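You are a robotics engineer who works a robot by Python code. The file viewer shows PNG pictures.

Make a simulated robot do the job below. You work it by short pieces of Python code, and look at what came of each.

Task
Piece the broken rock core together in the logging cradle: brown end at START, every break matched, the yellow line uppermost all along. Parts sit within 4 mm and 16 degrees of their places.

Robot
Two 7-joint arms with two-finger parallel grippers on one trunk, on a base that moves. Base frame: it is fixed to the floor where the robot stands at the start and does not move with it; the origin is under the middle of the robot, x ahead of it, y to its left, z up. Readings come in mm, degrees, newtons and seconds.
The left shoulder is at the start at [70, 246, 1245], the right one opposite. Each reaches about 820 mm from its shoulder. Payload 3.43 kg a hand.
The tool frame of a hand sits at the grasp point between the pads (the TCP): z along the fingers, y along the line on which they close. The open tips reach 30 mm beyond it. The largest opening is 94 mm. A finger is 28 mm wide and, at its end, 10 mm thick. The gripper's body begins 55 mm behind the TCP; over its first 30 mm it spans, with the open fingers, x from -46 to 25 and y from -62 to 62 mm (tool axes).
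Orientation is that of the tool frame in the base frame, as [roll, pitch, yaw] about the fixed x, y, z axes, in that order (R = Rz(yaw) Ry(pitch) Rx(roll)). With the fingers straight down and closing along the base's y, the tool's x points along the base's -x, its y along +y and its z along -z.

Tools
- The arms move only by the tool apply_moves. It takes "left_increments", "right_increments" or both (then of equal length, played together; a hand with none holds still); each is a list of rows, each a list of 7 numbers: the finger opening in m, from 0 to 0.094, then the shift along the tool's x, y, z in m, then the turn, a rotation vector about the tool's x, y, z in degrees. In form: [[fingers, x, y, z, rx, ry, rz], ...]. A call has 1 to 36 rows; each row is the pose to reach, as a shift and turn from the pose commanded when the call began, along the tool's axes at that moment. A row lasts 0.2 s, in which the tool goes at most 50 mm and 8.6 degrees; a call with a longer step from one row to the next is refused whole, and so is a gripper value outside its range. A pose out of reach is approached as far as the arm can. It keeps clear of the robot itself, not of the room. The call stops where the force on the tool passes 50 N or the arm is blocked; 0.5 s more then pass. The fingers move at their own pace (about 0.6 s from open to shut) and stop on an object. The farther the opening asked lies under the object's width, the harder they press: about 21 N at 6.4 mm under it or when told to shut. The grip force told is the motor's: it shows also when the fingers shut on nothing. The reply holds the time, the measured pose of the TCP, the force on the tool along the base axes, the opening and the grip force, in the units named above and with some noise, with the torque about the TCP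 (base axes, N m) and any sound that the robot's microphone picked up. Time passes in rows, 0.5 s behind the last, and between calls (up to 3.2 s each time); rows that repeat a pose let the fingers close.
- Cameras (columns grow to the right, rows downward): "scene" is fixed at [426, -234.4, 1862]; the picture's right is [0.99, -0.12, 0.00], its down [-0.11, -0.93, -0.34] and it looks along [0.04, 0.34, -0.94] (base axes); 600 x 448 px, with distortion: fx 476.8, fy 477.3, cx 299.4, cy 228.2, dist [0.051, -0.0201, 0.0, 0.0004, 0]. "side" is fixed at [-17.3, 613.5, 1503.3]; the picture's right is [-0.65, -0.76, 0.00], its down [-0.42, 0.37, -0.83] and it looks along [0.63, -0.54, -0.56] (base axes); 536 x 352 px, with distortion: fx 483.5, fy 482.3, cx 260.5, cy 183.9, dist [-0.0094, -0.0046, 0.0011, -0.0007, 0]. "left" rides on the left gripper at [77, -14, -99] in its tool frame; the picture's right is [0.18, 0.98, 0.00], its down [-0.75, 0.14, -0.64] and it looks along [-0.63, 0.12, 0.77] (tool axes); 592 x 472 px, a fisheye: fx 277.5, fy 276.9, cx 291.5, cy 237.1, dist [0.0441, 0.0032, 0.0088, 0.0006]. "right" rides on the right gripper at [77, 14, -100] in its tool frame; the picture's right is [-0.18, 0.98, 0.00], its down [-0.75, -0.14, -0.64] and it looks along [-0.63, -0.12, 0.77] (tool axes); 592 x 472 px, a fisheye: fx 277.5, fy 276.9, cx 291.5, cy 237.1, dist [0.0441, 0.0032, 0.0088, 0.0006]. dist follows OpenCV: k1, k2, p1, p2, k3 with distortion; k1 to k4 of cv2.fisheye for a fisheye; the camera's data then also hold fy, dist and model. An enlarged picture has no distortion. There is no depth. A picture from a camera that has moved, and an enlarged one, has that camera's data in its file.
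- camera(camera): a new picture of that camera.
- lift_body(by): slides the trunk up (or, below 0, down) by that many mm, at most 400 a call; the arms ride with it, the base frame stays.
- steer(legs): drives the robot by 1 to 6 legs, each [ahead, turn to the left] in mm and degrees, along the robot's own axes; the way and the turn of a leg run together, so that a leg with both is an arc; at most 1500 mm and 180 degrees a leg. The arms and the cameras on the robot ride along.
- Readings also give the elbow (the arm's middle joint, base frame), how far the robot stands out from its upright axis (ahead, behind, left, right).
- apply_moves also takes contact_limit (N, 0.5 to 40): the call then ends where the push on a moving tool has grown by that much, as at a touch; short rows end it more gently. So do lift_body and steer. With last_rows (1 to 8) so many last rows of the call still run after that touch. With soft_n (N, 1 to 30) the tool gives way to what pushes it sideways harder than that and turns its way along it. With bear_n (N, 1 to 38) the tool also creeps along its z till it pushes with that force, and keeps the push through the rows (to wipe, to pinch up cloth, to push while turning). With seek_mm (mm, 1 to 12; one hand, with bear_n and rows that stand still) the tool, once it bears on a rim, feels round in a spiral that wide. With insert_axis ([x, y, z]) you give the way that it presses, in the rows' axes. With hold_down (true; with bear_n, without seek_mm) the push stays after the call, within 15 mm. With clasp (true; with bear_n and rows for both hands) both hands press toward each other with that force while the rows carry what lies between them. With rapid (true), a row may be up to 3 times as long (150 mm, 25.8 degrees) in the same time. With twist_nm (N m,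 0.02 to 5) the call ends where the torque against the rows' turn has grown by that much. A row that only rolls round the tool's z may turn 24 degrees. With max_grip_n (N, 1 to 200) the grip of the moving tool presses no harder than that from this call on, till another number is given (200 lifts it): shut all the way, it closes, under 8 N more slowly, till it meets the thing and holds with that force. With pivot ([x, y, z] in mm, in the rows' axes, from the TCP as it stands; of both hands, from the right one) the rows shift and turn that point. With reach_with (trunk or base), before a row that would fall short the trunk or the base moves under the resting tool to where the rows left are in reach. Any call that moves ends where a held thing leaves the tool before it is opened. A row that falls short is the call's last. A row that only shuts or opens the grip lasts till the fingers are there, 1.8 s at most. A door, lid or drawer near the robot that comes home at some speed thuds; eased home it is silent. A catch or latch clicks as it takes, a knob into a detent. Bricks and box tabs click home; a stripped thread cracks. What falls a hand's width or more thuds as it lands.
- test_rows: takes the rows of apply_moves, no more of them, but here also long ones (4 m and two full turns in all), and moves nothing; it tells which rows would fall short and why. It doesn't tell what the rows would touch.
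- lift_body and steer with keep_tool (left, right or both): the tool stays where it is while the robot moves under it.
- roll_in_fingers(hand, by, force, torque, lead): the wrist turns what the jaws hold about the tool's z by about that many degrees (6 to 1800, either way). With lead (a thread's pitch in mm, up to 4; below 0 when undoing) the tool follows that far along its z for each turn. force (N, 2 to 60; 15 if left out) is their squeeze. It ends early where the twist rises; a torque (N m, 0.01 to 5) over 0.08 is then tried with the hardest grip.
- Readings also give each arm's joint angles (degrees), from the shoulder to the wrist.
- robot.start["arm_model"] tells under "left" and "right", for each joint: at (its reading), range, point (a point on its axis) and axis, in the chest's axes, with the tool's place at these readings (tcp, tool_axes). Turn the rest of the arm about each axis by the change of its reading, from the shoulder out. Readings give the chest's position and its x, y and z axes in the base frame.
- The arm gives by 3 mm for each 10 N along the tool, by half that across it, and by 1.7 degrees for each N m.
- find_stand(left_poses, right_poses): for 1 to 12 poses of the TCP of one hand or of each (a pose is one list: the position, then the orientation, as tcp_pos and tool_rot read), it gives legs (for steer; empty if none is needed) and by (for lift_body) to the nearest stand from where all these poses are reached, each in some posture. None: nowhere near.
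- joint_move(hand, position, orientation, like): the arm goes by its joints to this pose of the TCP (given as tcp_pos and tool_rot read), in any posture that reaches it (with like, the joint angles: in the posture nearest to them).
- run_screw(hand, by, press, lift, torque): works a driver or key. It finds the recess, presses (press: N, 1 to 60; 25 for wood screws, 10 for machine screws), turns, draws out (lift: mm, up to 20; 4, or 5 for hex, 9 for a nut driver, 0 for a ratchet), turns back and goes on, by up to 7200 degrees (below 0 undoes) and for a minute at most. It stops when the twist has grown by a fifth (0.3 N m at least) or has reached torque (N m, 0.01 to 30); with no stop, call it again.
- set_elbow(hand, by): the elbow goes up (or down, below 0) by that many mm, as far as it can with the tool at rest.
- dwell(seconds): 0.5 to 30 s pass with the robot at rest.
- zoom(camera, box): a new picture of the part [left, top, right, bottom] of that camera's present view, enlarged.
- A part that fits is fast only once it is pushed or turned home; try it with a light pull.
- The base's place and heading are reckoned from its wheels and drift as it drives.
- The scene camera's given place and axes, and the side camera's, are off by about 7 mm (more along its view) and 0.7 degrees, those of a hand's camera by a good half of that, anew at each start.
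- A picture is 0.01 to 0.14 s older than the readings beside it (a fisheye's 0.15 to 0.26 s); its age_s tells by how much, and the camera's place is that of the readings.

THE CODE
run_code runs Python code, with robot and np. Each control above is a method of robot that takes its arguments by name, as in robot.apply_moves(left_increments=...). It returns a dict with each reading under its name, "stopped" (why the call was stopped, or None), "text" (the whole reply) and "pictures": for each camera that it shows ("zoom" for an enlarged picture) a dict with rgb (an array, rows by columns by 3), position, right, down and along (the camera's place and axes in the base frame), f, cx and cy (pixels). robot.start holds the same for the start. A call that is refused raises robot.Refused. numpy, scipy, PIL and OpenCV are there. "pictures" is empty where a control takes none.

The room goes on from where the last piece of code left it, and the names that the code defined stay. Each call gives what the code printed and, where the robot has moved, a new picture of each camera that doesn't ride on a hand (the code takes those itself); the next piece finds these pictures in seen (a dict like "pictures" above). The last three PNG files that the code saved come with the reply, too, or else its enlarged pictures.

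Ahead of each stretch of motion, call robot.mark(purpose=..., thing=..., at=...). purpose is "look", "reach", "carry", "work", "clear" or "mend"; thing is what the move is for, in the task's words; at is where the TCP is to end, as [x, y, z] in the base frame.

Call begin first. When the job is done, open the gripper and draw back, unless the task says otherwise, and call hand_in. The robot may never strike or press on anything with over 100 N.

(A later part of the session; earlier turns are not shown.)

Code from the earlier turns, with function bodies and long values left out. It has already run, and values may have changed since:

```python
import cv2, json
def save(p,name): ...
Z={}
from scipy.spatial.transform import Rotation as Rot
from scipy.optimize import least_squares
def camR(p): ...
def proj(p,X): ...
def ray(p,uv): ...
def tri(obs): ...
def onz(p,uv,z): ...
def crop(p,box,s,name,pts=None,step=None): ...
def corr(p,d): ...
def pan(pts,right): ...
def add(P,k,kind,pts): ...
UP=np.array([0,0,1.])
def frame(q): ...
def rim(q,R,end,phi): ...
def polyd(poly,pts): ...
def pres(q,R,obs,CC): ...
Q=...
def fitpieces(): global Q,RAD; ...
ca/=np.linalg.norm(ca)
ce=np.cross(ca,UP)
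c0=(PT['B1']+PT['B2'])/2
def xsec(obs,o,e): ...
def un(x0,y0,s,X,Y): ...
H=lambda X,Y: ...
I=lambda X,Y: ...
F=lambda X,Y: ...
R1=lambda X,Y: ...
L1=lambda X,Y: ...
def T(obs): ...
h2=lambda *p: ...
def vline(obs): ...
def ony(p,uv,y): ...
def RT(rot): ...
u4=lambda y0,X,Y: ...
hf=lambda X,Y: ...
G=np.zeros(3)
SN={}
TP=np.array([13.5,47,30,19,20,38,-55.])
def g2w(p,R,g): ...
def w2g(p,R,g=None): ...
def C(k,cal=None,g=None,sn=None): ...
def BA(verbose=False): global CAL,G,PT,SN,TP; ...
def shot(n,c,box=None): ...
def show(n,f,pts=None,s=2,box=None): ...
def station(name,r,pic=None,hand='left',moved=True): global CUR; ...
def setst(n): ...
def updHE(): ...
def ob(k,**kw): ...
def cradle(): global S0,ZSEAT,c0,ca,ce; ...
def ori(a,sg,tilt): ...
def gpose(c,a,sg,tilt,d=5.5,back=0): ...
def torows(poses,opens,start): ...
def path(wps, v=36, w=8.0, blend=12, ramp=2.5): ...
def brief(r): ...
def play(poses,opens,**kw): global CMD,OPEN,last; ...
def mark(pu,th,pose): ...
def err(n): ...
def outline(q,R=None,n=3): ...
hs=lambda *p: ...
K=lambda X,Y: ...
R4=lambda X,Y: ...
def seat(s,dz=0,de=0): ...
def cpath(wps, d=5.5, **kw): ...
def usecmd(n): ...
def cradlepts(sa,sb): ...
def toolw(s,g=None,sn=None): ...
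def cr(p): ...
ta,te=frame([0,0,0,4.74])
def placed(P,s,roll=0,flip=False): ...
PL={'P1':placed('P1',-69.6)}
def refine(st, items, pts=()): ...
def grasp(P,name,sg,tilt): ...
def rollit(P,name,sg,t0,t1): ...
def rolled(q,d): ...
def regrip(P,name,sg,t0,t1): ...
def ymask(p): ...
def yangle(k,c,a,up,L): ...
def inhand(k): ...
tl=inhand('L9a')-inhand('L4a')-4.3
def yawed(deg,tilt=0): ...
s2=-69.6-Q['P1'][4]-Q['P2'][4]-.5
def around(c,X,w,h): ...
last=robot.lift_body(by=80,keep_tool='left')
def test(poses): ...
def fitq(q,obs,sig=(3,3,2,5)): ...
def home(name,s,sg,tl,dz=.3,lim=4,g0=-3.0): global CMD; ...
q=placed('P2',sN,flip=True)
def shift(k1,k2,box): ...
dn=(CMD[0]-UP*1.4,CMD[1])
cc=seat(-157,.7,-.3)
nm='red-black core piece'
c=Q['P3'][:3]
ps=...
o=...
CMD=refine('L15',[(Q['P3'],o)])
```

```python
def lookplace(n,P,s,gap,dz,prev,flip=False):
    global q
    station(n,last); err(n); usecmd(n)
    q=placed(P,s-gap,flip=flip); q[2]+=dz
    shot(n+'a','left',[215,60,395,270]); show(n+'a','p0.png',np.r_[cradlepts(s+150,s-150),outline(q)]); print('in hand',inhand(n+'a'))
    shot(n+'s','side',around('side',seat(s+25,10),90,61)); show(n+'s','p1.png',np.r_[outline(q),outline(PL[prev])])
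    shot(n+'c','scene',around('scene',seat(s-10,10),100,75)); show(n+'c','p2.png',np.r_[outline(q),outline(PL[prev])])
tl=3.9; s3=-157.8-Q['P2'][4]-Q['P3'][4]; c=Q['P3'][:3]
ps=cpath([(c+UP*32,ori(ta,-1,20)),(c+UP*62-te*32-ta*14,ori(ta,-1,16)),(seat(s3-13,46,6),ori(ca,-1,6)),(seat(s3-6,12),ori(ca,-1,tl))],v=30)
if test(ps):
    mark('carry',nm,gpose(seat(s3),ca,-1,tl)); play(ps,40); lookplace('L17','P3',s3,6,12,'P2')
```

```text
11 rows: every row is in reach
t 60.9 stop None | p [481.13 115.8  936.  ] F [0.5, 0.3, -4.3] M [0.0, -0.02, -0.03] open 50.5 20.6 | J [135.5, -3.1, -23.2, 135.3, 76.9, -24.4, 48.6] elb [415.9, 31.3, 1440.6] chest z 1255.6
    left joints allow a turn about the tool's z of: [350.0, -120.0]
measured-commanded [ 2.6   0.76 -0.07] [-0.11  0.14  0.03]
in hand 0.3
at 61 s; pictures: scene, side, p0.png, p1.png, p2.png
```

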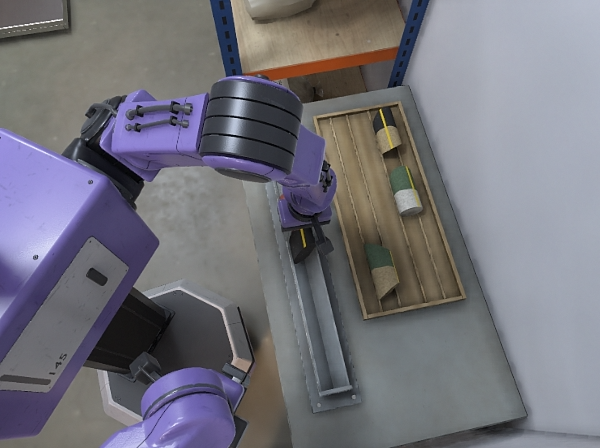

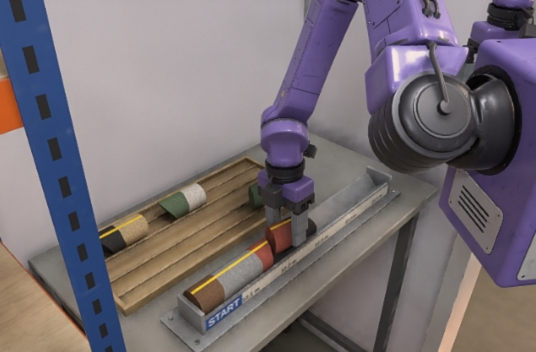

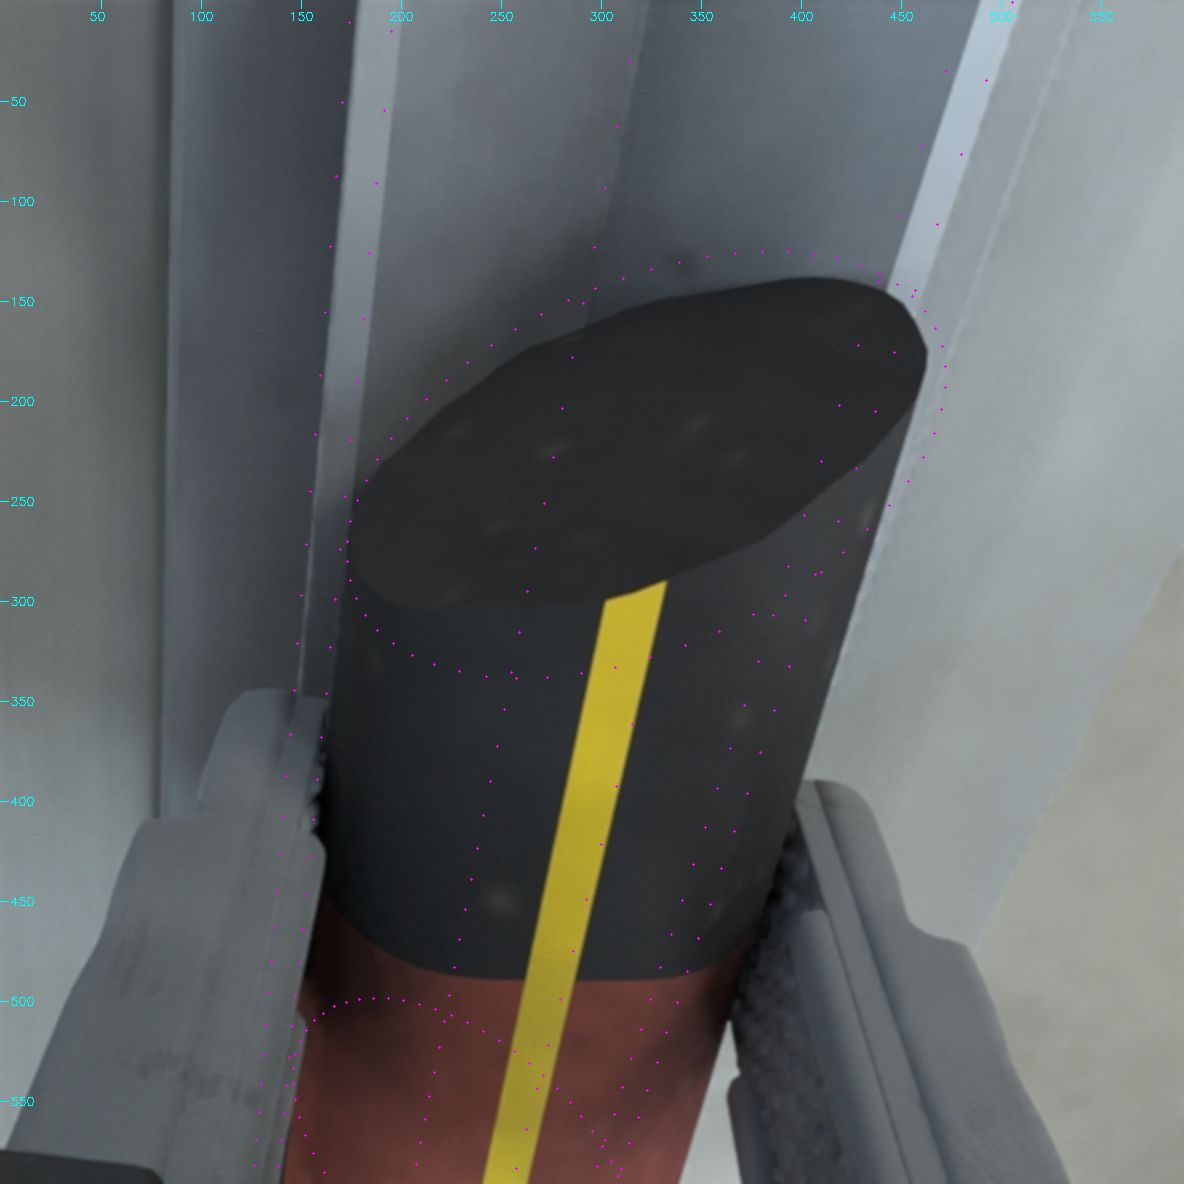

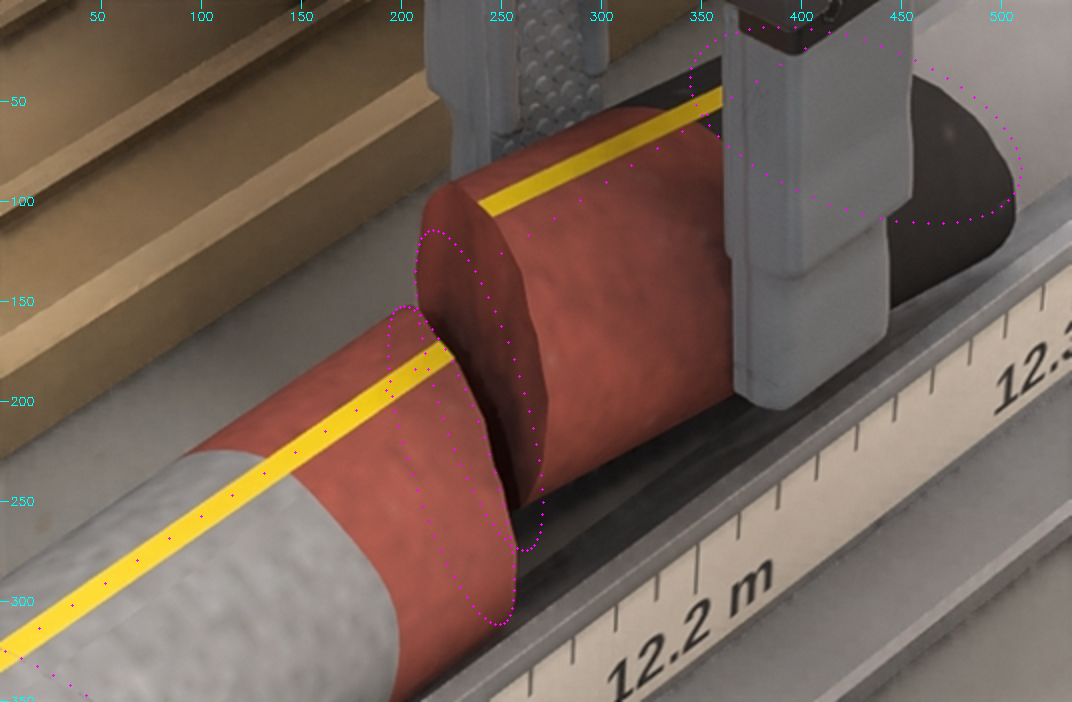

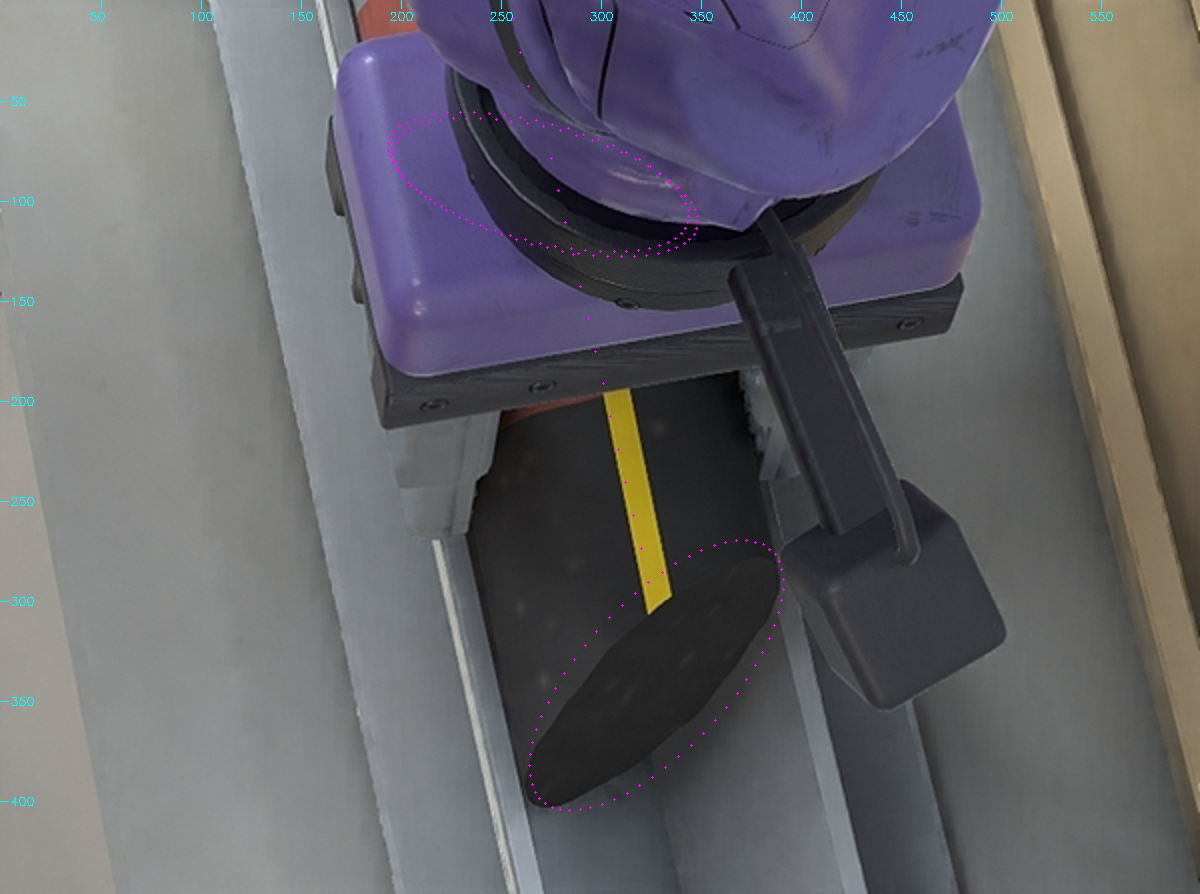

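```python
print('P2 roll',yangle('L15s',PL['P2'][:3],ca,UP,25),yangle('L17s',PL['P2'][:3],ca,UP,25))
def fit6(st,q,obs,edges,screws=()):
    # joint fit of the tool's pose error and the held piece's full pose
    obs=[(k,kind,np.array(p,float)) for k,kind,p in obs]
    def res(x):
        sn={st:np.r_[x[:3]/2,x[3:6]/2.5]}; out=list(x/[1.5,1.5,1.0,.2,.2,.2,4,4,4,10,10,10])
        Rp=Rot.from_rotvec(np.radians(ce*x[9]+ca*x[10]+UP*x[11])).as_matrix(); t=ce*x[6]+ca*x[7]+UP*x[8]; CC={}
        for k,_,_ in obs:
            p=C(k,sn=sn); p['position']=Rp.T@(p['position']-q[:3]-t)+q[:3]
            for a in ('right','down','along'): p[a]=Rp.T@p[a]
            CC[k]=p
        out+=pres(q,RAD,obs,CC)
        for k,e,z,uv in edges:
            p=C(k,sn=sn); n=np.cross(ray(p,uv),ca); n/=np.linalg.norm(n,axis=1)[:,None]; out+=list(n@(c0+ce*e+UP*z-p['position'])/.3)
        pt,Rt=toolw(st,sn=sn)
        for k,i,sg,uv in screws: out+=list((proj(C(k),pt+Rt@[TP[3],TP[3+i]*sg,TP[6]])[0]-hf(*uv))/1.2)
        return np.array(out)
    s=least_squares(res,np.zeros(12),loss='soft_l1'); x=s.x; SN[st]=np.r_[x[:3]/2,x[3:6]/2.5]
    print('tool',x[:6],'piece e,a,z',x[6:9],'pitch,roll,yaw',x[9:],'rms',np.sqrt(np.mean(s.fun**2)))
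    return toolw(st),q[:3]+ce*x[6]+ca*x[7]+UP*x[8],Rot.from_rotvec(np.radians(ce*x[9]+ca*x[10]+UP*x[11])).as_matrix()
o=[('L17a','B',hs((380,465),(450,402),(530,347),(660,299),(810,277),(890,293),(927,355),(865,460),(760,542),(520,606),(400,606))),('L17a','yB',hs((636,592))),('L17a','sil',hs((905,440),(805,775),(683,1170),(284,1170))),
('L17s','yA',hs((485,209))),('L17s','A',hs((455,181),(425,205),(416,290),(522,275),(548,405),(535,497))),('L17s','sil',hs((480,170),(610,109),(715,58),(545,488),(730,394),(895,306))),('L17s','B',hs((925,80),(985,135),(1015,205),(990,256))),
('L17c','yB',hs((659,604))),('L17c','B',hs((760,558),(779,585),(740,660),(655,748),(560,804),(527,790),(560,705),(610,645))),('L17c','sil',hs((470,540),(523,780)))]
ed=[('L17a',29.9,890.2,hs((358,10),(298,690))),('L17a',26.05,889.9,hs((402,10),(357,480))),('L17a',.3,863.9,hs((645,10),(600,250))),('L17a',-25.55,889.9,hs((978,10),(888,288))),('L17a',-29.5,890.2,hs((1020,10),(918,320)))]
(pt,Rt),cp,Rp=fit6('L17',q,o,ed,[('L17c',2,1,(433,405)),('L17c',1,1,(542,387)),('L17c',2,-1,(908,324))])
print('centre in hand',Rt.T@(cp-pt))
for k in ('L17a','L17s','L17c'): print(yangle(k,cp,Rp@ca,Rp@UP,25))
```

```text
P2 roll -0.2 -0.5
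tool [ 0.33  0.89 -0.34  0.13 -0.16  0.13] piece e,a,z [0.06 0.49 1.11] pitch,roll,yaw [9.35 3.49 0.02] rms 0.816102971622699
centre in hand [ 0.4   0.51 23.07]
1.4
1.6
0.5
at 61 s; pictures: none, as the robot has not moved
```

```python
def home(name,s,Rg,cin,dz=.1,lim=4,g0=-3.0,g1=2.1):
    global CMD
    tp=lambda c,R=Rg:(c-R@cin,R)
    mark('carry',name,tp(seat(s)))
    ps=[tp(p,R) for p,R in path([(CMD[0]+CMD[1]@cin,CMD[1]),(seat(s+g0,dz),Rg)],v=8,w=6)]
    if not(test(ps) and play(ps,40)): return
    mark('work',name,tp(seat(s)))
    gs=np.arange(g0+.6,g1+.3,.6); ps=[tp(seat(s+g,dz)) for g in gs]
    if not play(ps,40,contact_limit=lim):
        import re
        i=int(re.search(r'row (\d+)',last['stopped']).group(1)); g=max(gs[i-1]-1.4,g0); print('touch at',g); CMD=tp(seat(s+g,dz))
def lookhome(n,P,s,prev,flip=False):
    q=placed(P,s,flip=flip)
    shot(n+'s','side',around('side',seat(s+25,10),90,61)); show(n+'s','p0.png'); show(n+'s','p1.png',np.r_[outline(q),outline(PL[prev])])
    shot(n+'c','scene',around('scene',seat(s-10,10),100,75)); show(n+'c','p2.png',outline(q))
    print('rolls',[yangle(n+k,c_,ca,UP,30) for k in 'sc' for c_ in (PL[prev][:3],q[:3])])
Rp2=Rp@Rot.from_rotvec(np.radians(1.1)*ca).as_matrix()
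CMD=(pt,Rt); cin=Rt.T@(cp-pt); Rg=Rp2.T@Rt
home(nm,s3,Rg,cin)
lookhome('L18','P3',s3,'P2')
```

```text
5 rows: every row is in reach
t 62.5 stop None | p [477.97 122.57 924.2 ] F [-2.7, -0.9, -2.4] M [0.05, 0.09, 0.09] open 50.5 21.2 | J [139.9, 17.4, -24.5, 138.2, 108.2, -14.8, -2.3] elb [449.6, 128.3, 1446.6] chest z 1255.4
    left joints allow a turn about the tool's z of: [170.0, -240.0]
t 64.2 stop stopped in row 6 (left hand): the force on the tool changed by as much as was asked; the commanded pose now lies on the row's line, as far along as the tool got | p [476.85 125.26 924.4 ] F [-0.9, 0.0, -4.1] M [0.09, 0.06, 0.03] open 50.5 21.2 | J [140.0, 17.5, -24.9, 138.3, 108.0, -14.9, -2.4] elb [448.7, 129.2, 1446.6] chest z 1255.4
    left joints allow a turn about the tool's z of: [180.0, -240.0]
    stopped in row 6 (left hand): the force on the tool changed by as much as was asked; the commanded pose now lies on the row's line, as far along as the tool got
touch at -0.7999999999999994
rolls [-0.5, 1.4, None, -0.1]
at 64 s; pictures: scene, side, p0.png, p1.png, p2.png
```

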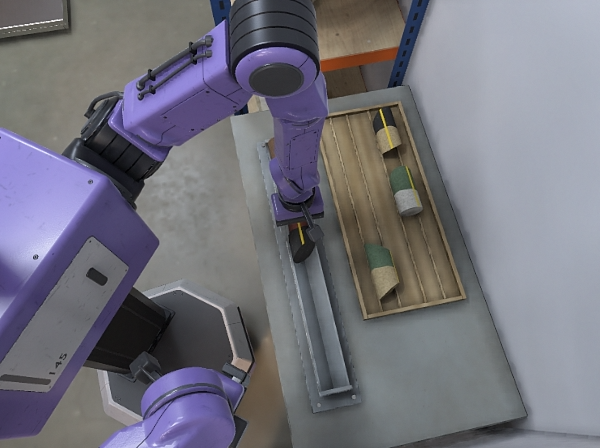

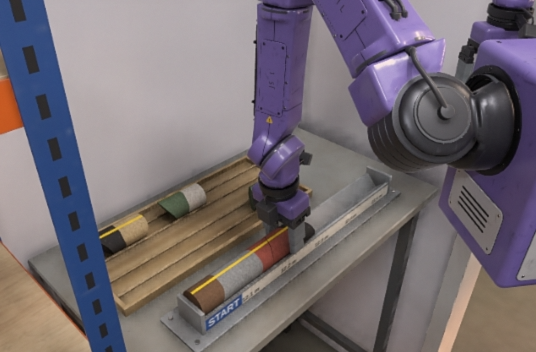

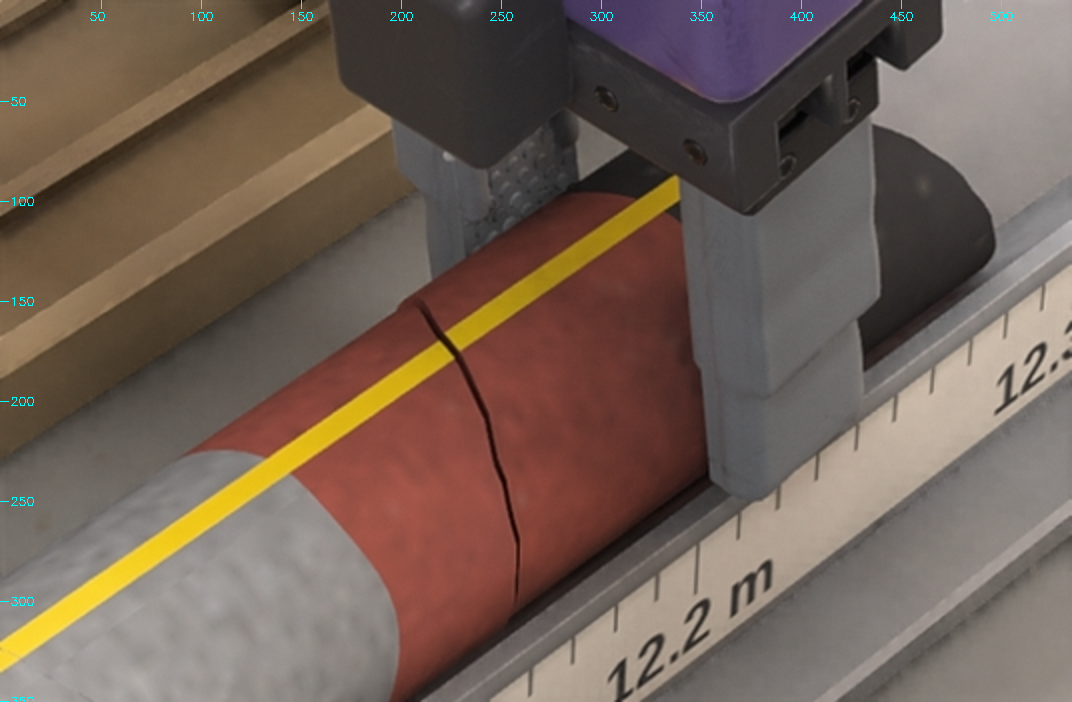

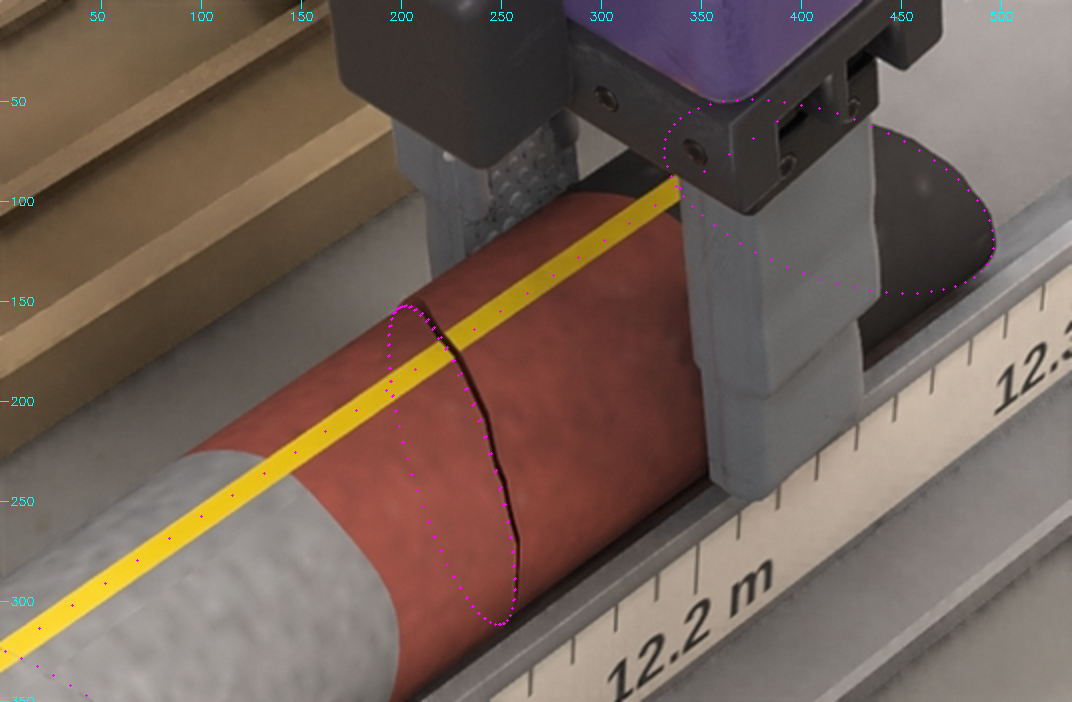

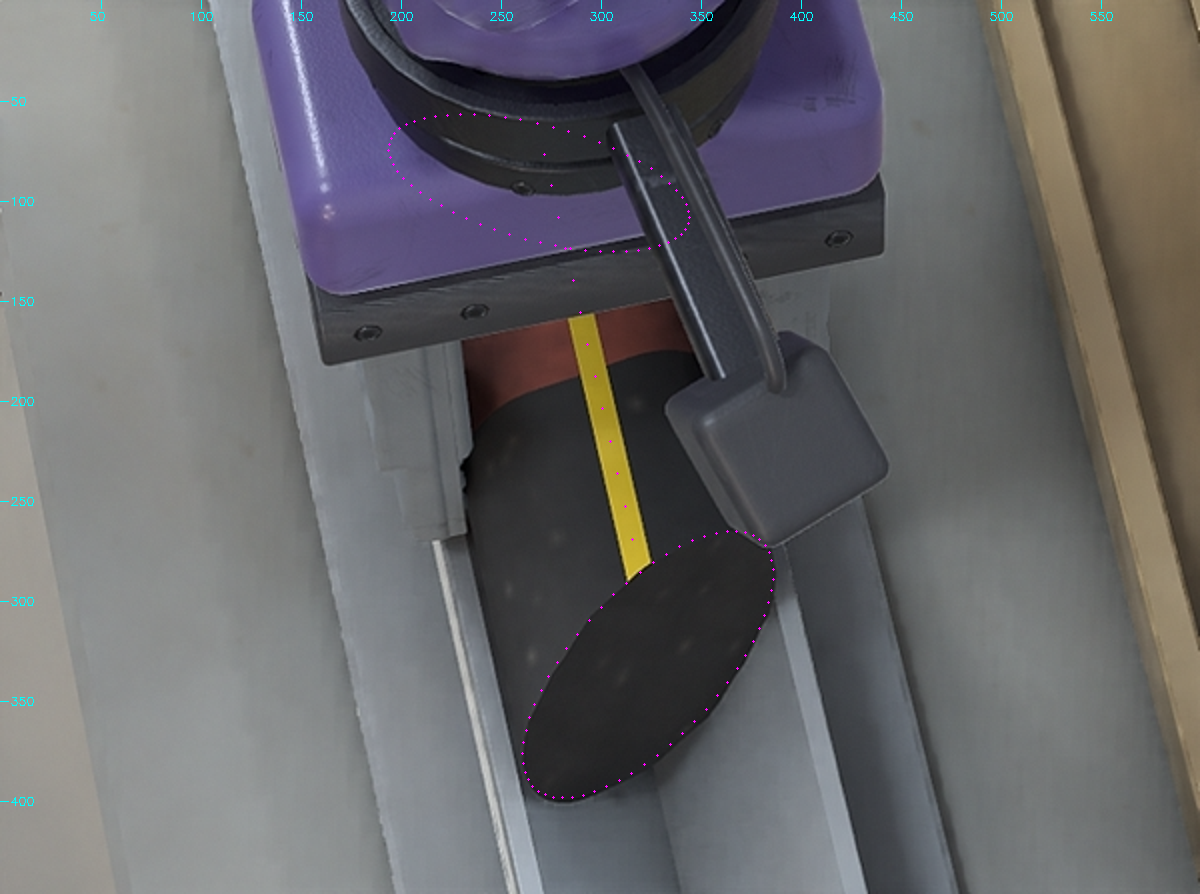

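```python
def nudge(de,da,dz,pitch=0,roll=0,yaw=0):
    c=CMD[0]+CMD[1]@cin+ce*de+ca*da+UP*dz; R=Rot.from_rotvec(np.radians(ce*pitch+ca*roll+UP*yaw)).as_matrix()@CMD[1]; return (c-R@cin,R)
dn=nudge(-.2,1.5,-1.2,pitch=-.7); mark('work',nm,dn)
play([dn]*2,40)
lookhome('L19','P3',s3,'P2')
```

```text
t 64.7 stop None | p [477.05 124.76 924.4 ] F [-0.1, -2.2, 3.4] M [0.16, 0.04, 0.09] open 50.5 21.2 | J [140.1, 18.5, -25.4, 138.1, 106.7, -15.4, -2.3] elb [450.4, 135.2, 1445.4] chest z 1255.2
    left joints allow a turn about the tool's z of: [180.0, -240.0]
rolls [-0.5, -0.6, None, -1.9]
at 65 s; pictures: scene, side, p0.png, p1.png, p2.png
```

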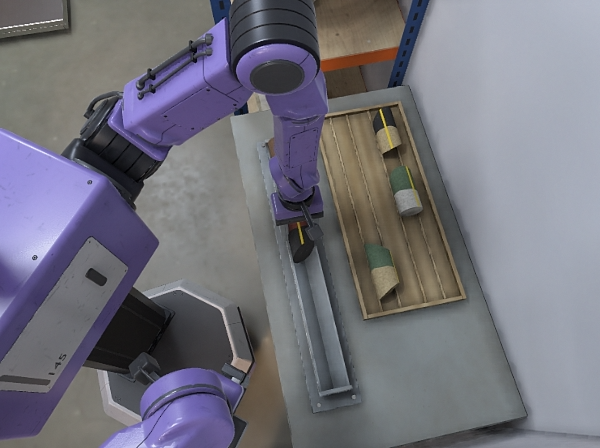

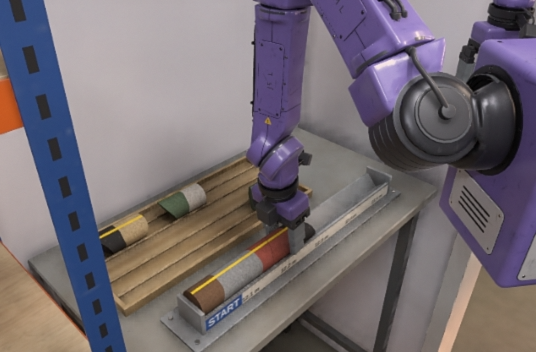

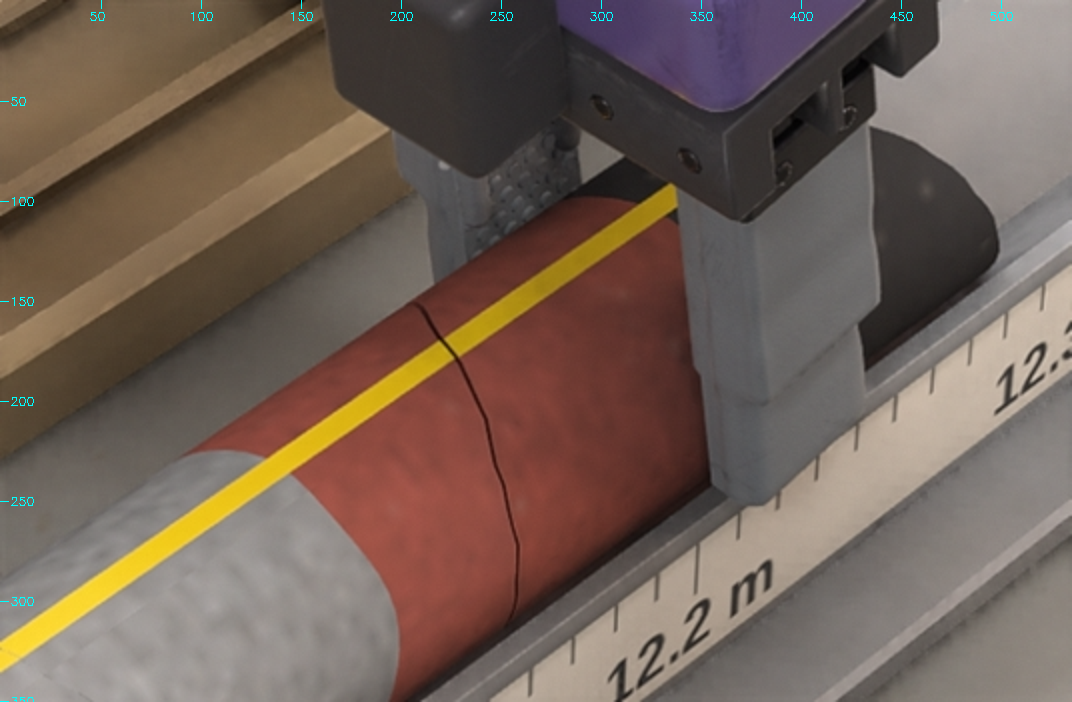

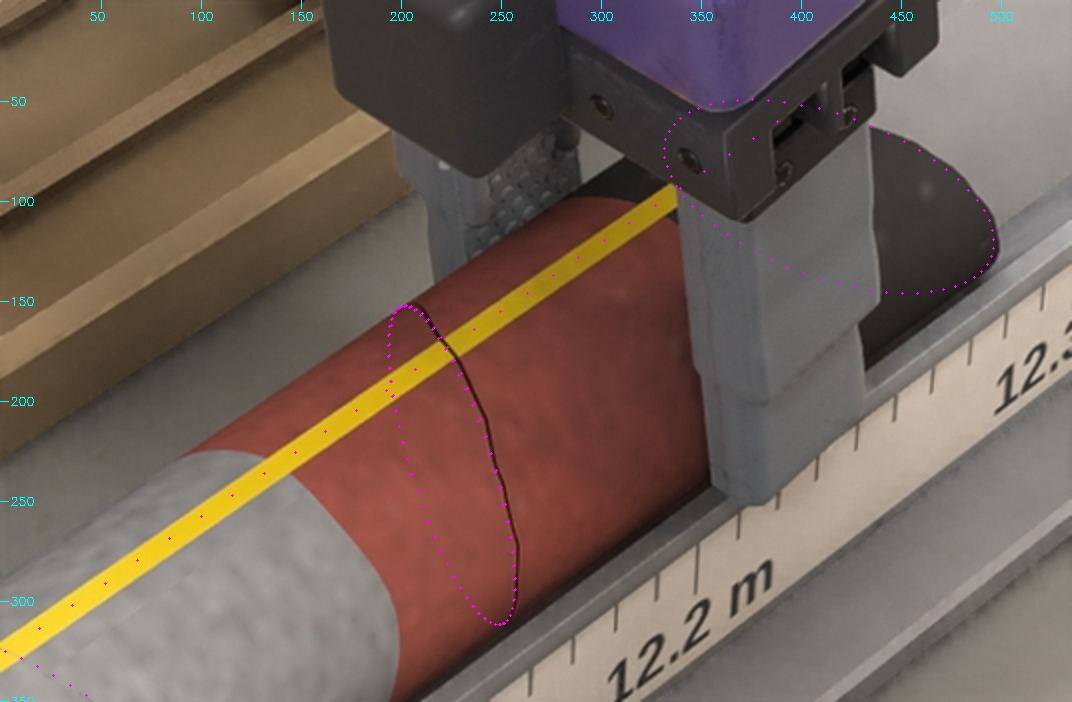

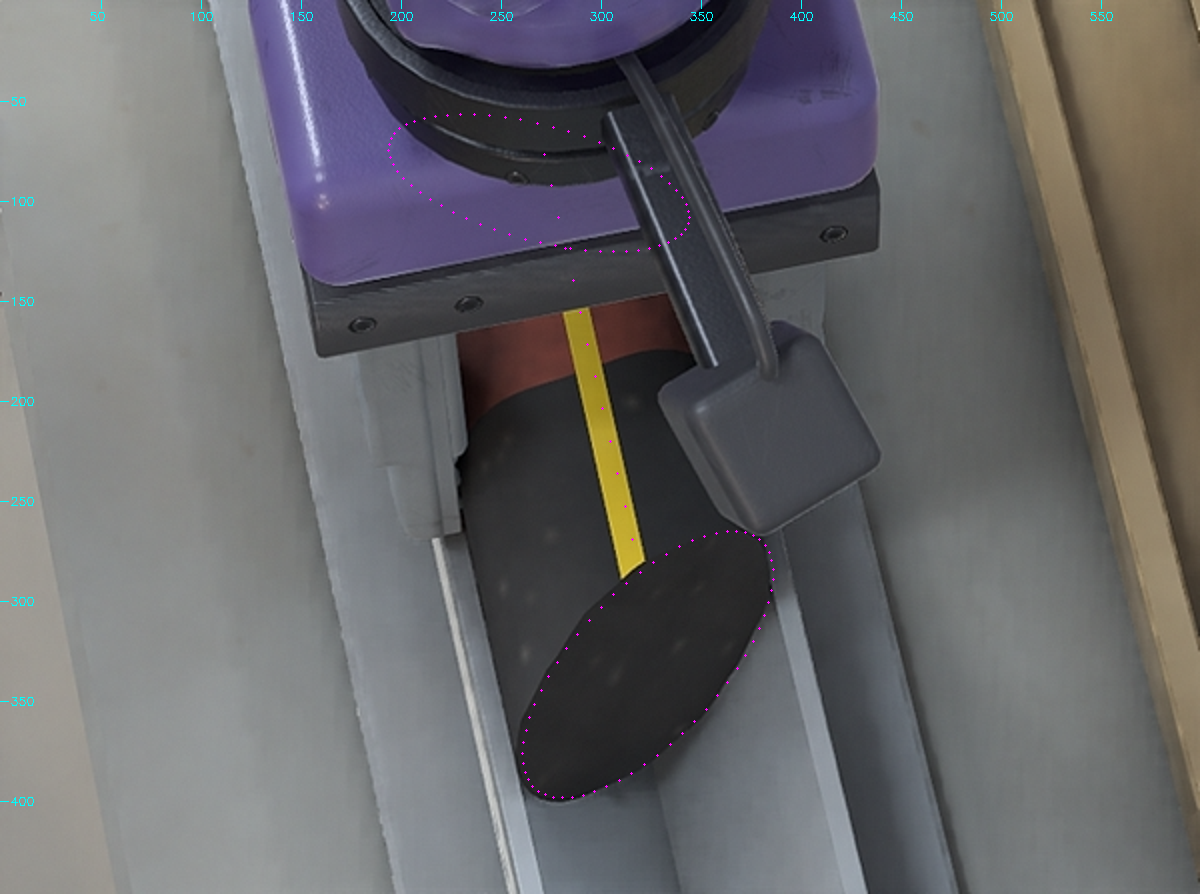

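```python
dn=nudge(.1,1.0,.6,roll=.5); mark('work',nm,dn); play([dn]*2,40)
mark('clear',nm,CMD); play([CMD],64)
station('L20',last); pa,Ra=toolw('L20'); pb,Rb=g2w(np.array(last['left_tcp_pos']),RT(last['left_tool_rot']),G)
print((pa+pb)/2-CMD[0]); CMD=((pa+pb)/2-[1.3,0,-.5],CMD[1]); PL['P3']=placed('P3',s3)
nm='black-tan core piece'; c=Q['P4'][:3]
ps=path([CMD,(CMD[0]+UP*30+ca*3,CMD[1]),gpose(seat(s3+12),ca,-1,2,back=68),gpose(c-ta*8,ta,-1,-14,back=85),gpose(c,ta,-1,-15,back=42)],v=42,blend=18)
if test(ps):
    mark('reach',nm,gpose(c,ta,-1,-15)); play(ps,60)
    station('L21',last); err('L21'); usecmd('L21')
    shot('L21a','left',[220,80,380,250]); show('L21a','p0.png',outline(Q['P4']))
    shot('L21s','side',around('side',seat(s3+25,10),90,61)); show('L21s','p1.png',outline(PL['P3']))
    shot('L21c','scene',around('scene',seat(s3+25,10),100,75)); show('L21c','p2.png',outline(PL['P3']))
    print('rolls',[yangle('L21'+k,PL[P][:3],ca,UP,30) for k in 'sc' for P in ('P2','P3')])
```

```text
t 65.3 stop None | p [478.14 125.97 925.5 ] F [-2.2, -2.8, -0.7] M [0.09, 0.02, 0.06] open 50.5 21.0 | J [140.9, 20.0, -25.7, 137.8, 102.2, -14.2, 0.5] elb [451.9, 145.3, 1447.2] chest z 1255.1
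    left joints allow a turn about the tool's z of: [200.0, -240.0]
t 66.3 stop None | p [478.85 125.48 924.2 ] F [-0.5, -0.2, -0.6] M [0.06, -0.01, -0.01] open 63.6 0.0 | J [141.0, 20.2, -25.7, 137.7, 101.7, -14.0, 1.0] elb [450.5, 145.5, 1446.2] chest z 1255.8
    left_mean force: [-0.85, -1.33, -1.37]
    right_mean force: [0.19, -0.1, -0.14]
    left joints allow a turn about the tool's z of: [200.0, -240.0]
[ 1.16 -2.08  1.17]
13 rows: every row is in reach
t 69.5 stop None | p [696.54 347.36 943.6 ] F [0.5, 0.4, 0.3] M [0.0, 0.03, 0.01] open 60.0 0.0 | J [127.1, 31.0, -46.4, 92.9, 67.7, -32.8, 35.6] elb [491.6, 184.6, 1382.4] chest z 1253.8
    left joints allow a turn about the tool's z of: [290.0, -140.0]
measured-commanded [ 1.96  1.18 -3.07] [-0.34  0.46  0.09]
rolls [-0.5, -0.0, -0.5, -0.5]
at 70 s; pictures: scene, side, p0.png, p1.png, p2.png
```

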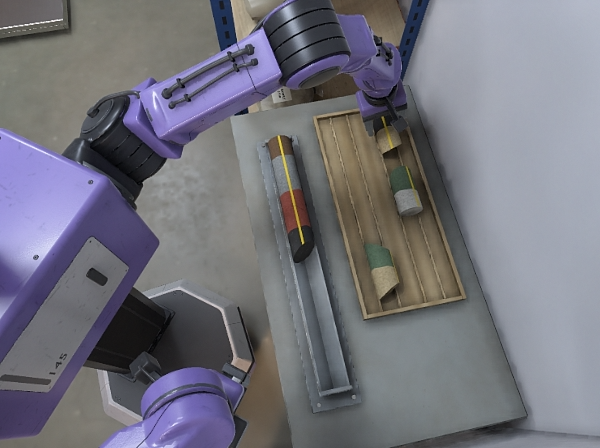

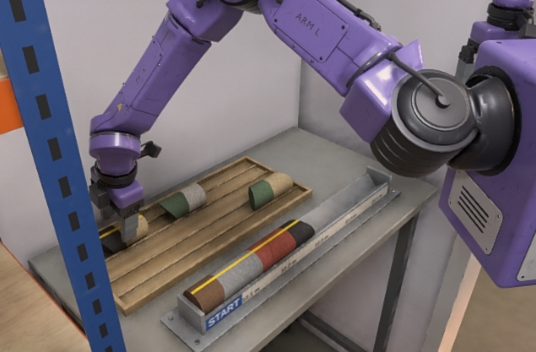

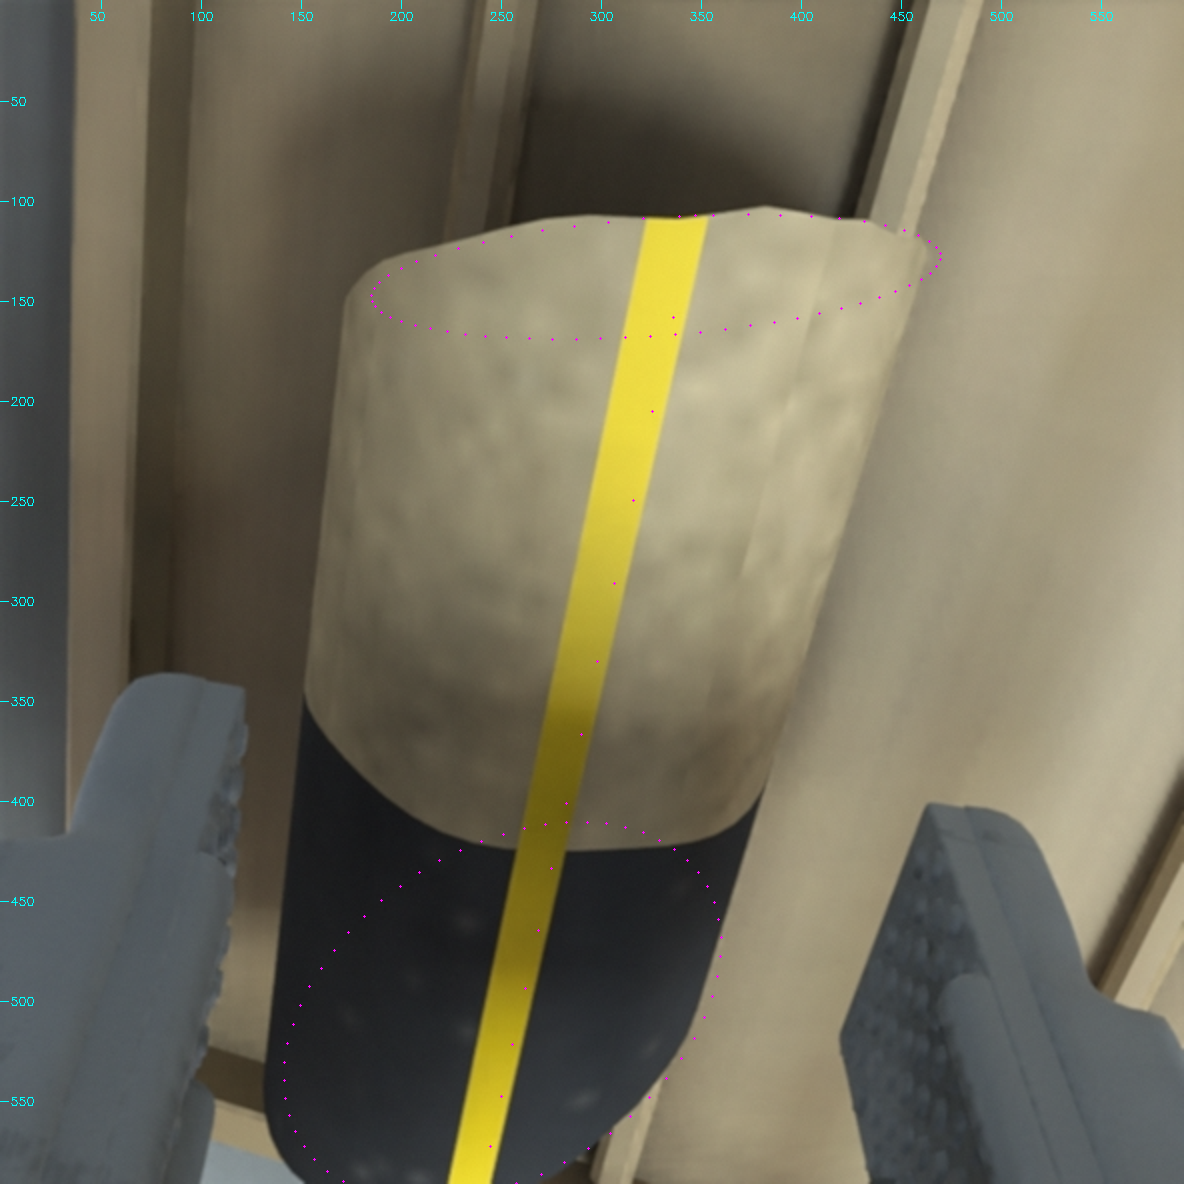

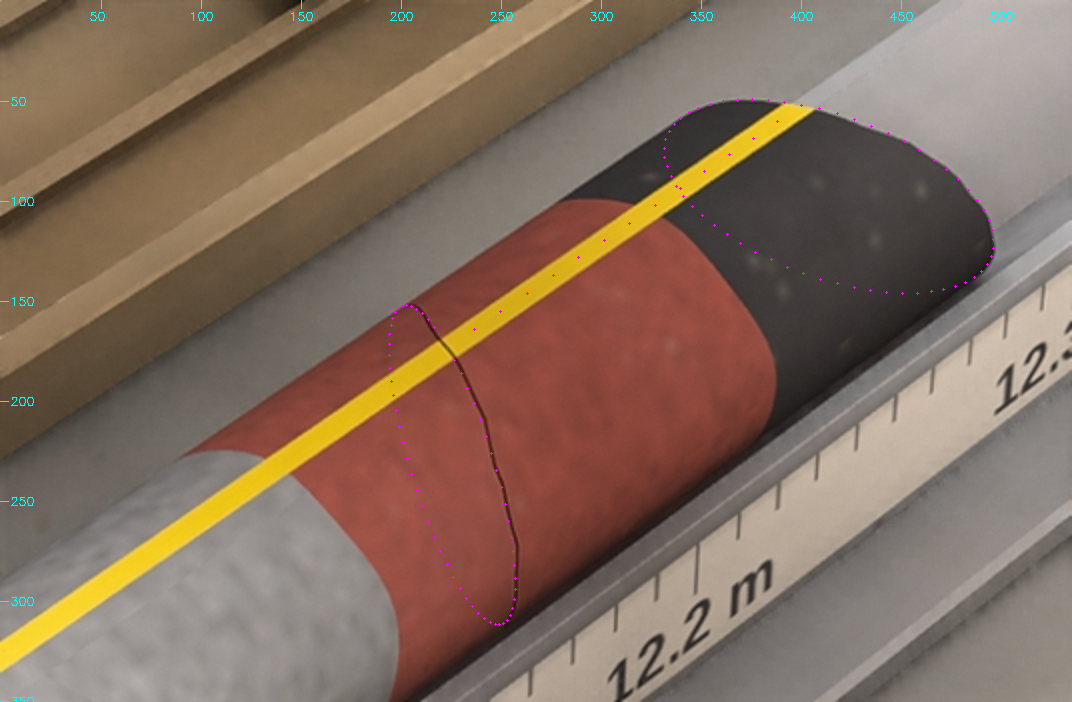

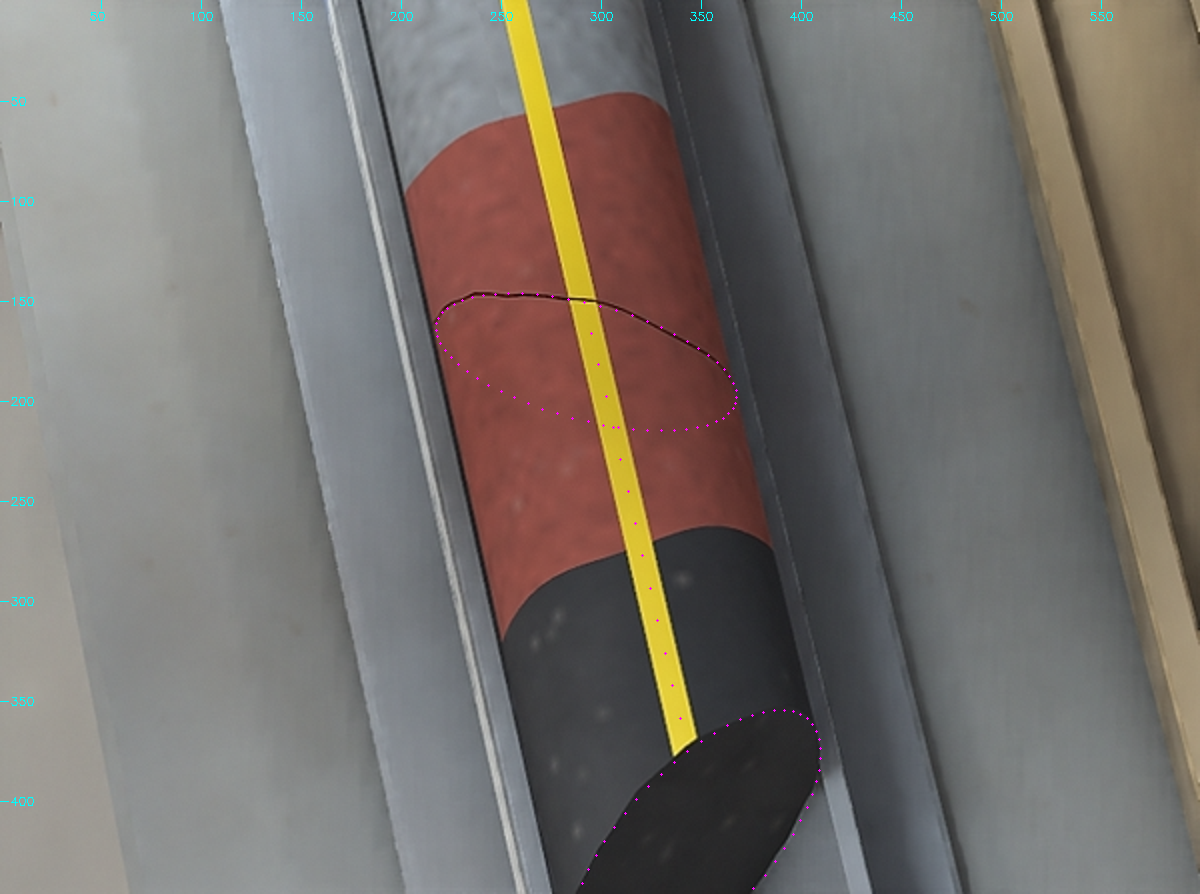

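```python
CMD=(CMD[0]+[-1,0,-1.5],CMD[1]); usecmd('L21')
o=[('L21a','B',hs((345,297),(385,260),(470,238),(560,217),(765,206),(865,219),(920,243))),('L21a','sil',hs((338,360),(303,700),(265,1070),(900,345),(766,790),(715,950))),('L21a','yB',hs((677,218))),('L21a','A',hs((272,1140),(300,1180),(690,1030),(640,1105),(560,1165)))]
CMD=refine('L21',[(Q['P4'],o)])
if np.abs(SN['L21'][:3]).max()<1.5: print(grasp('P4',nm,-1,-15))
station('L22',last); err('L22'); usecmd('L22')
shot('L22a','left',[215,60,395,270]); show('L22a','p0.png',outline(Q['P4'])); print(inhand('L22a'))
```

```text
tool correction [-0.16  0.51 -2.16 -0.02  0.04  0.03] rms 0.6020714042814116
t 71.4 stop None | p [707.35 346.35 906.3 ] F [-1.8, -0.9, 0.9] M [0.06, 0.09, 0.02] open 50.6 21.3 | J [120.7, 35.3, -40.9, 87.0, 67.6, -30.1, 34.9] elb [506.1, 197.1, 1350.8] chest z 1253.8
    left_mean force: [-0.37, -0.04, 0.41]
    right_mean force: [0.01, 0.12, -0.1]
    left joints allow a turn about the tool's z of: [290.0, -140.0]
True
measured-commanded [ 2.88  1.38 -0.22] [-0.23  0.15  0.21]
0.4
at 71 s; pictures: scene, side, p0.png
```

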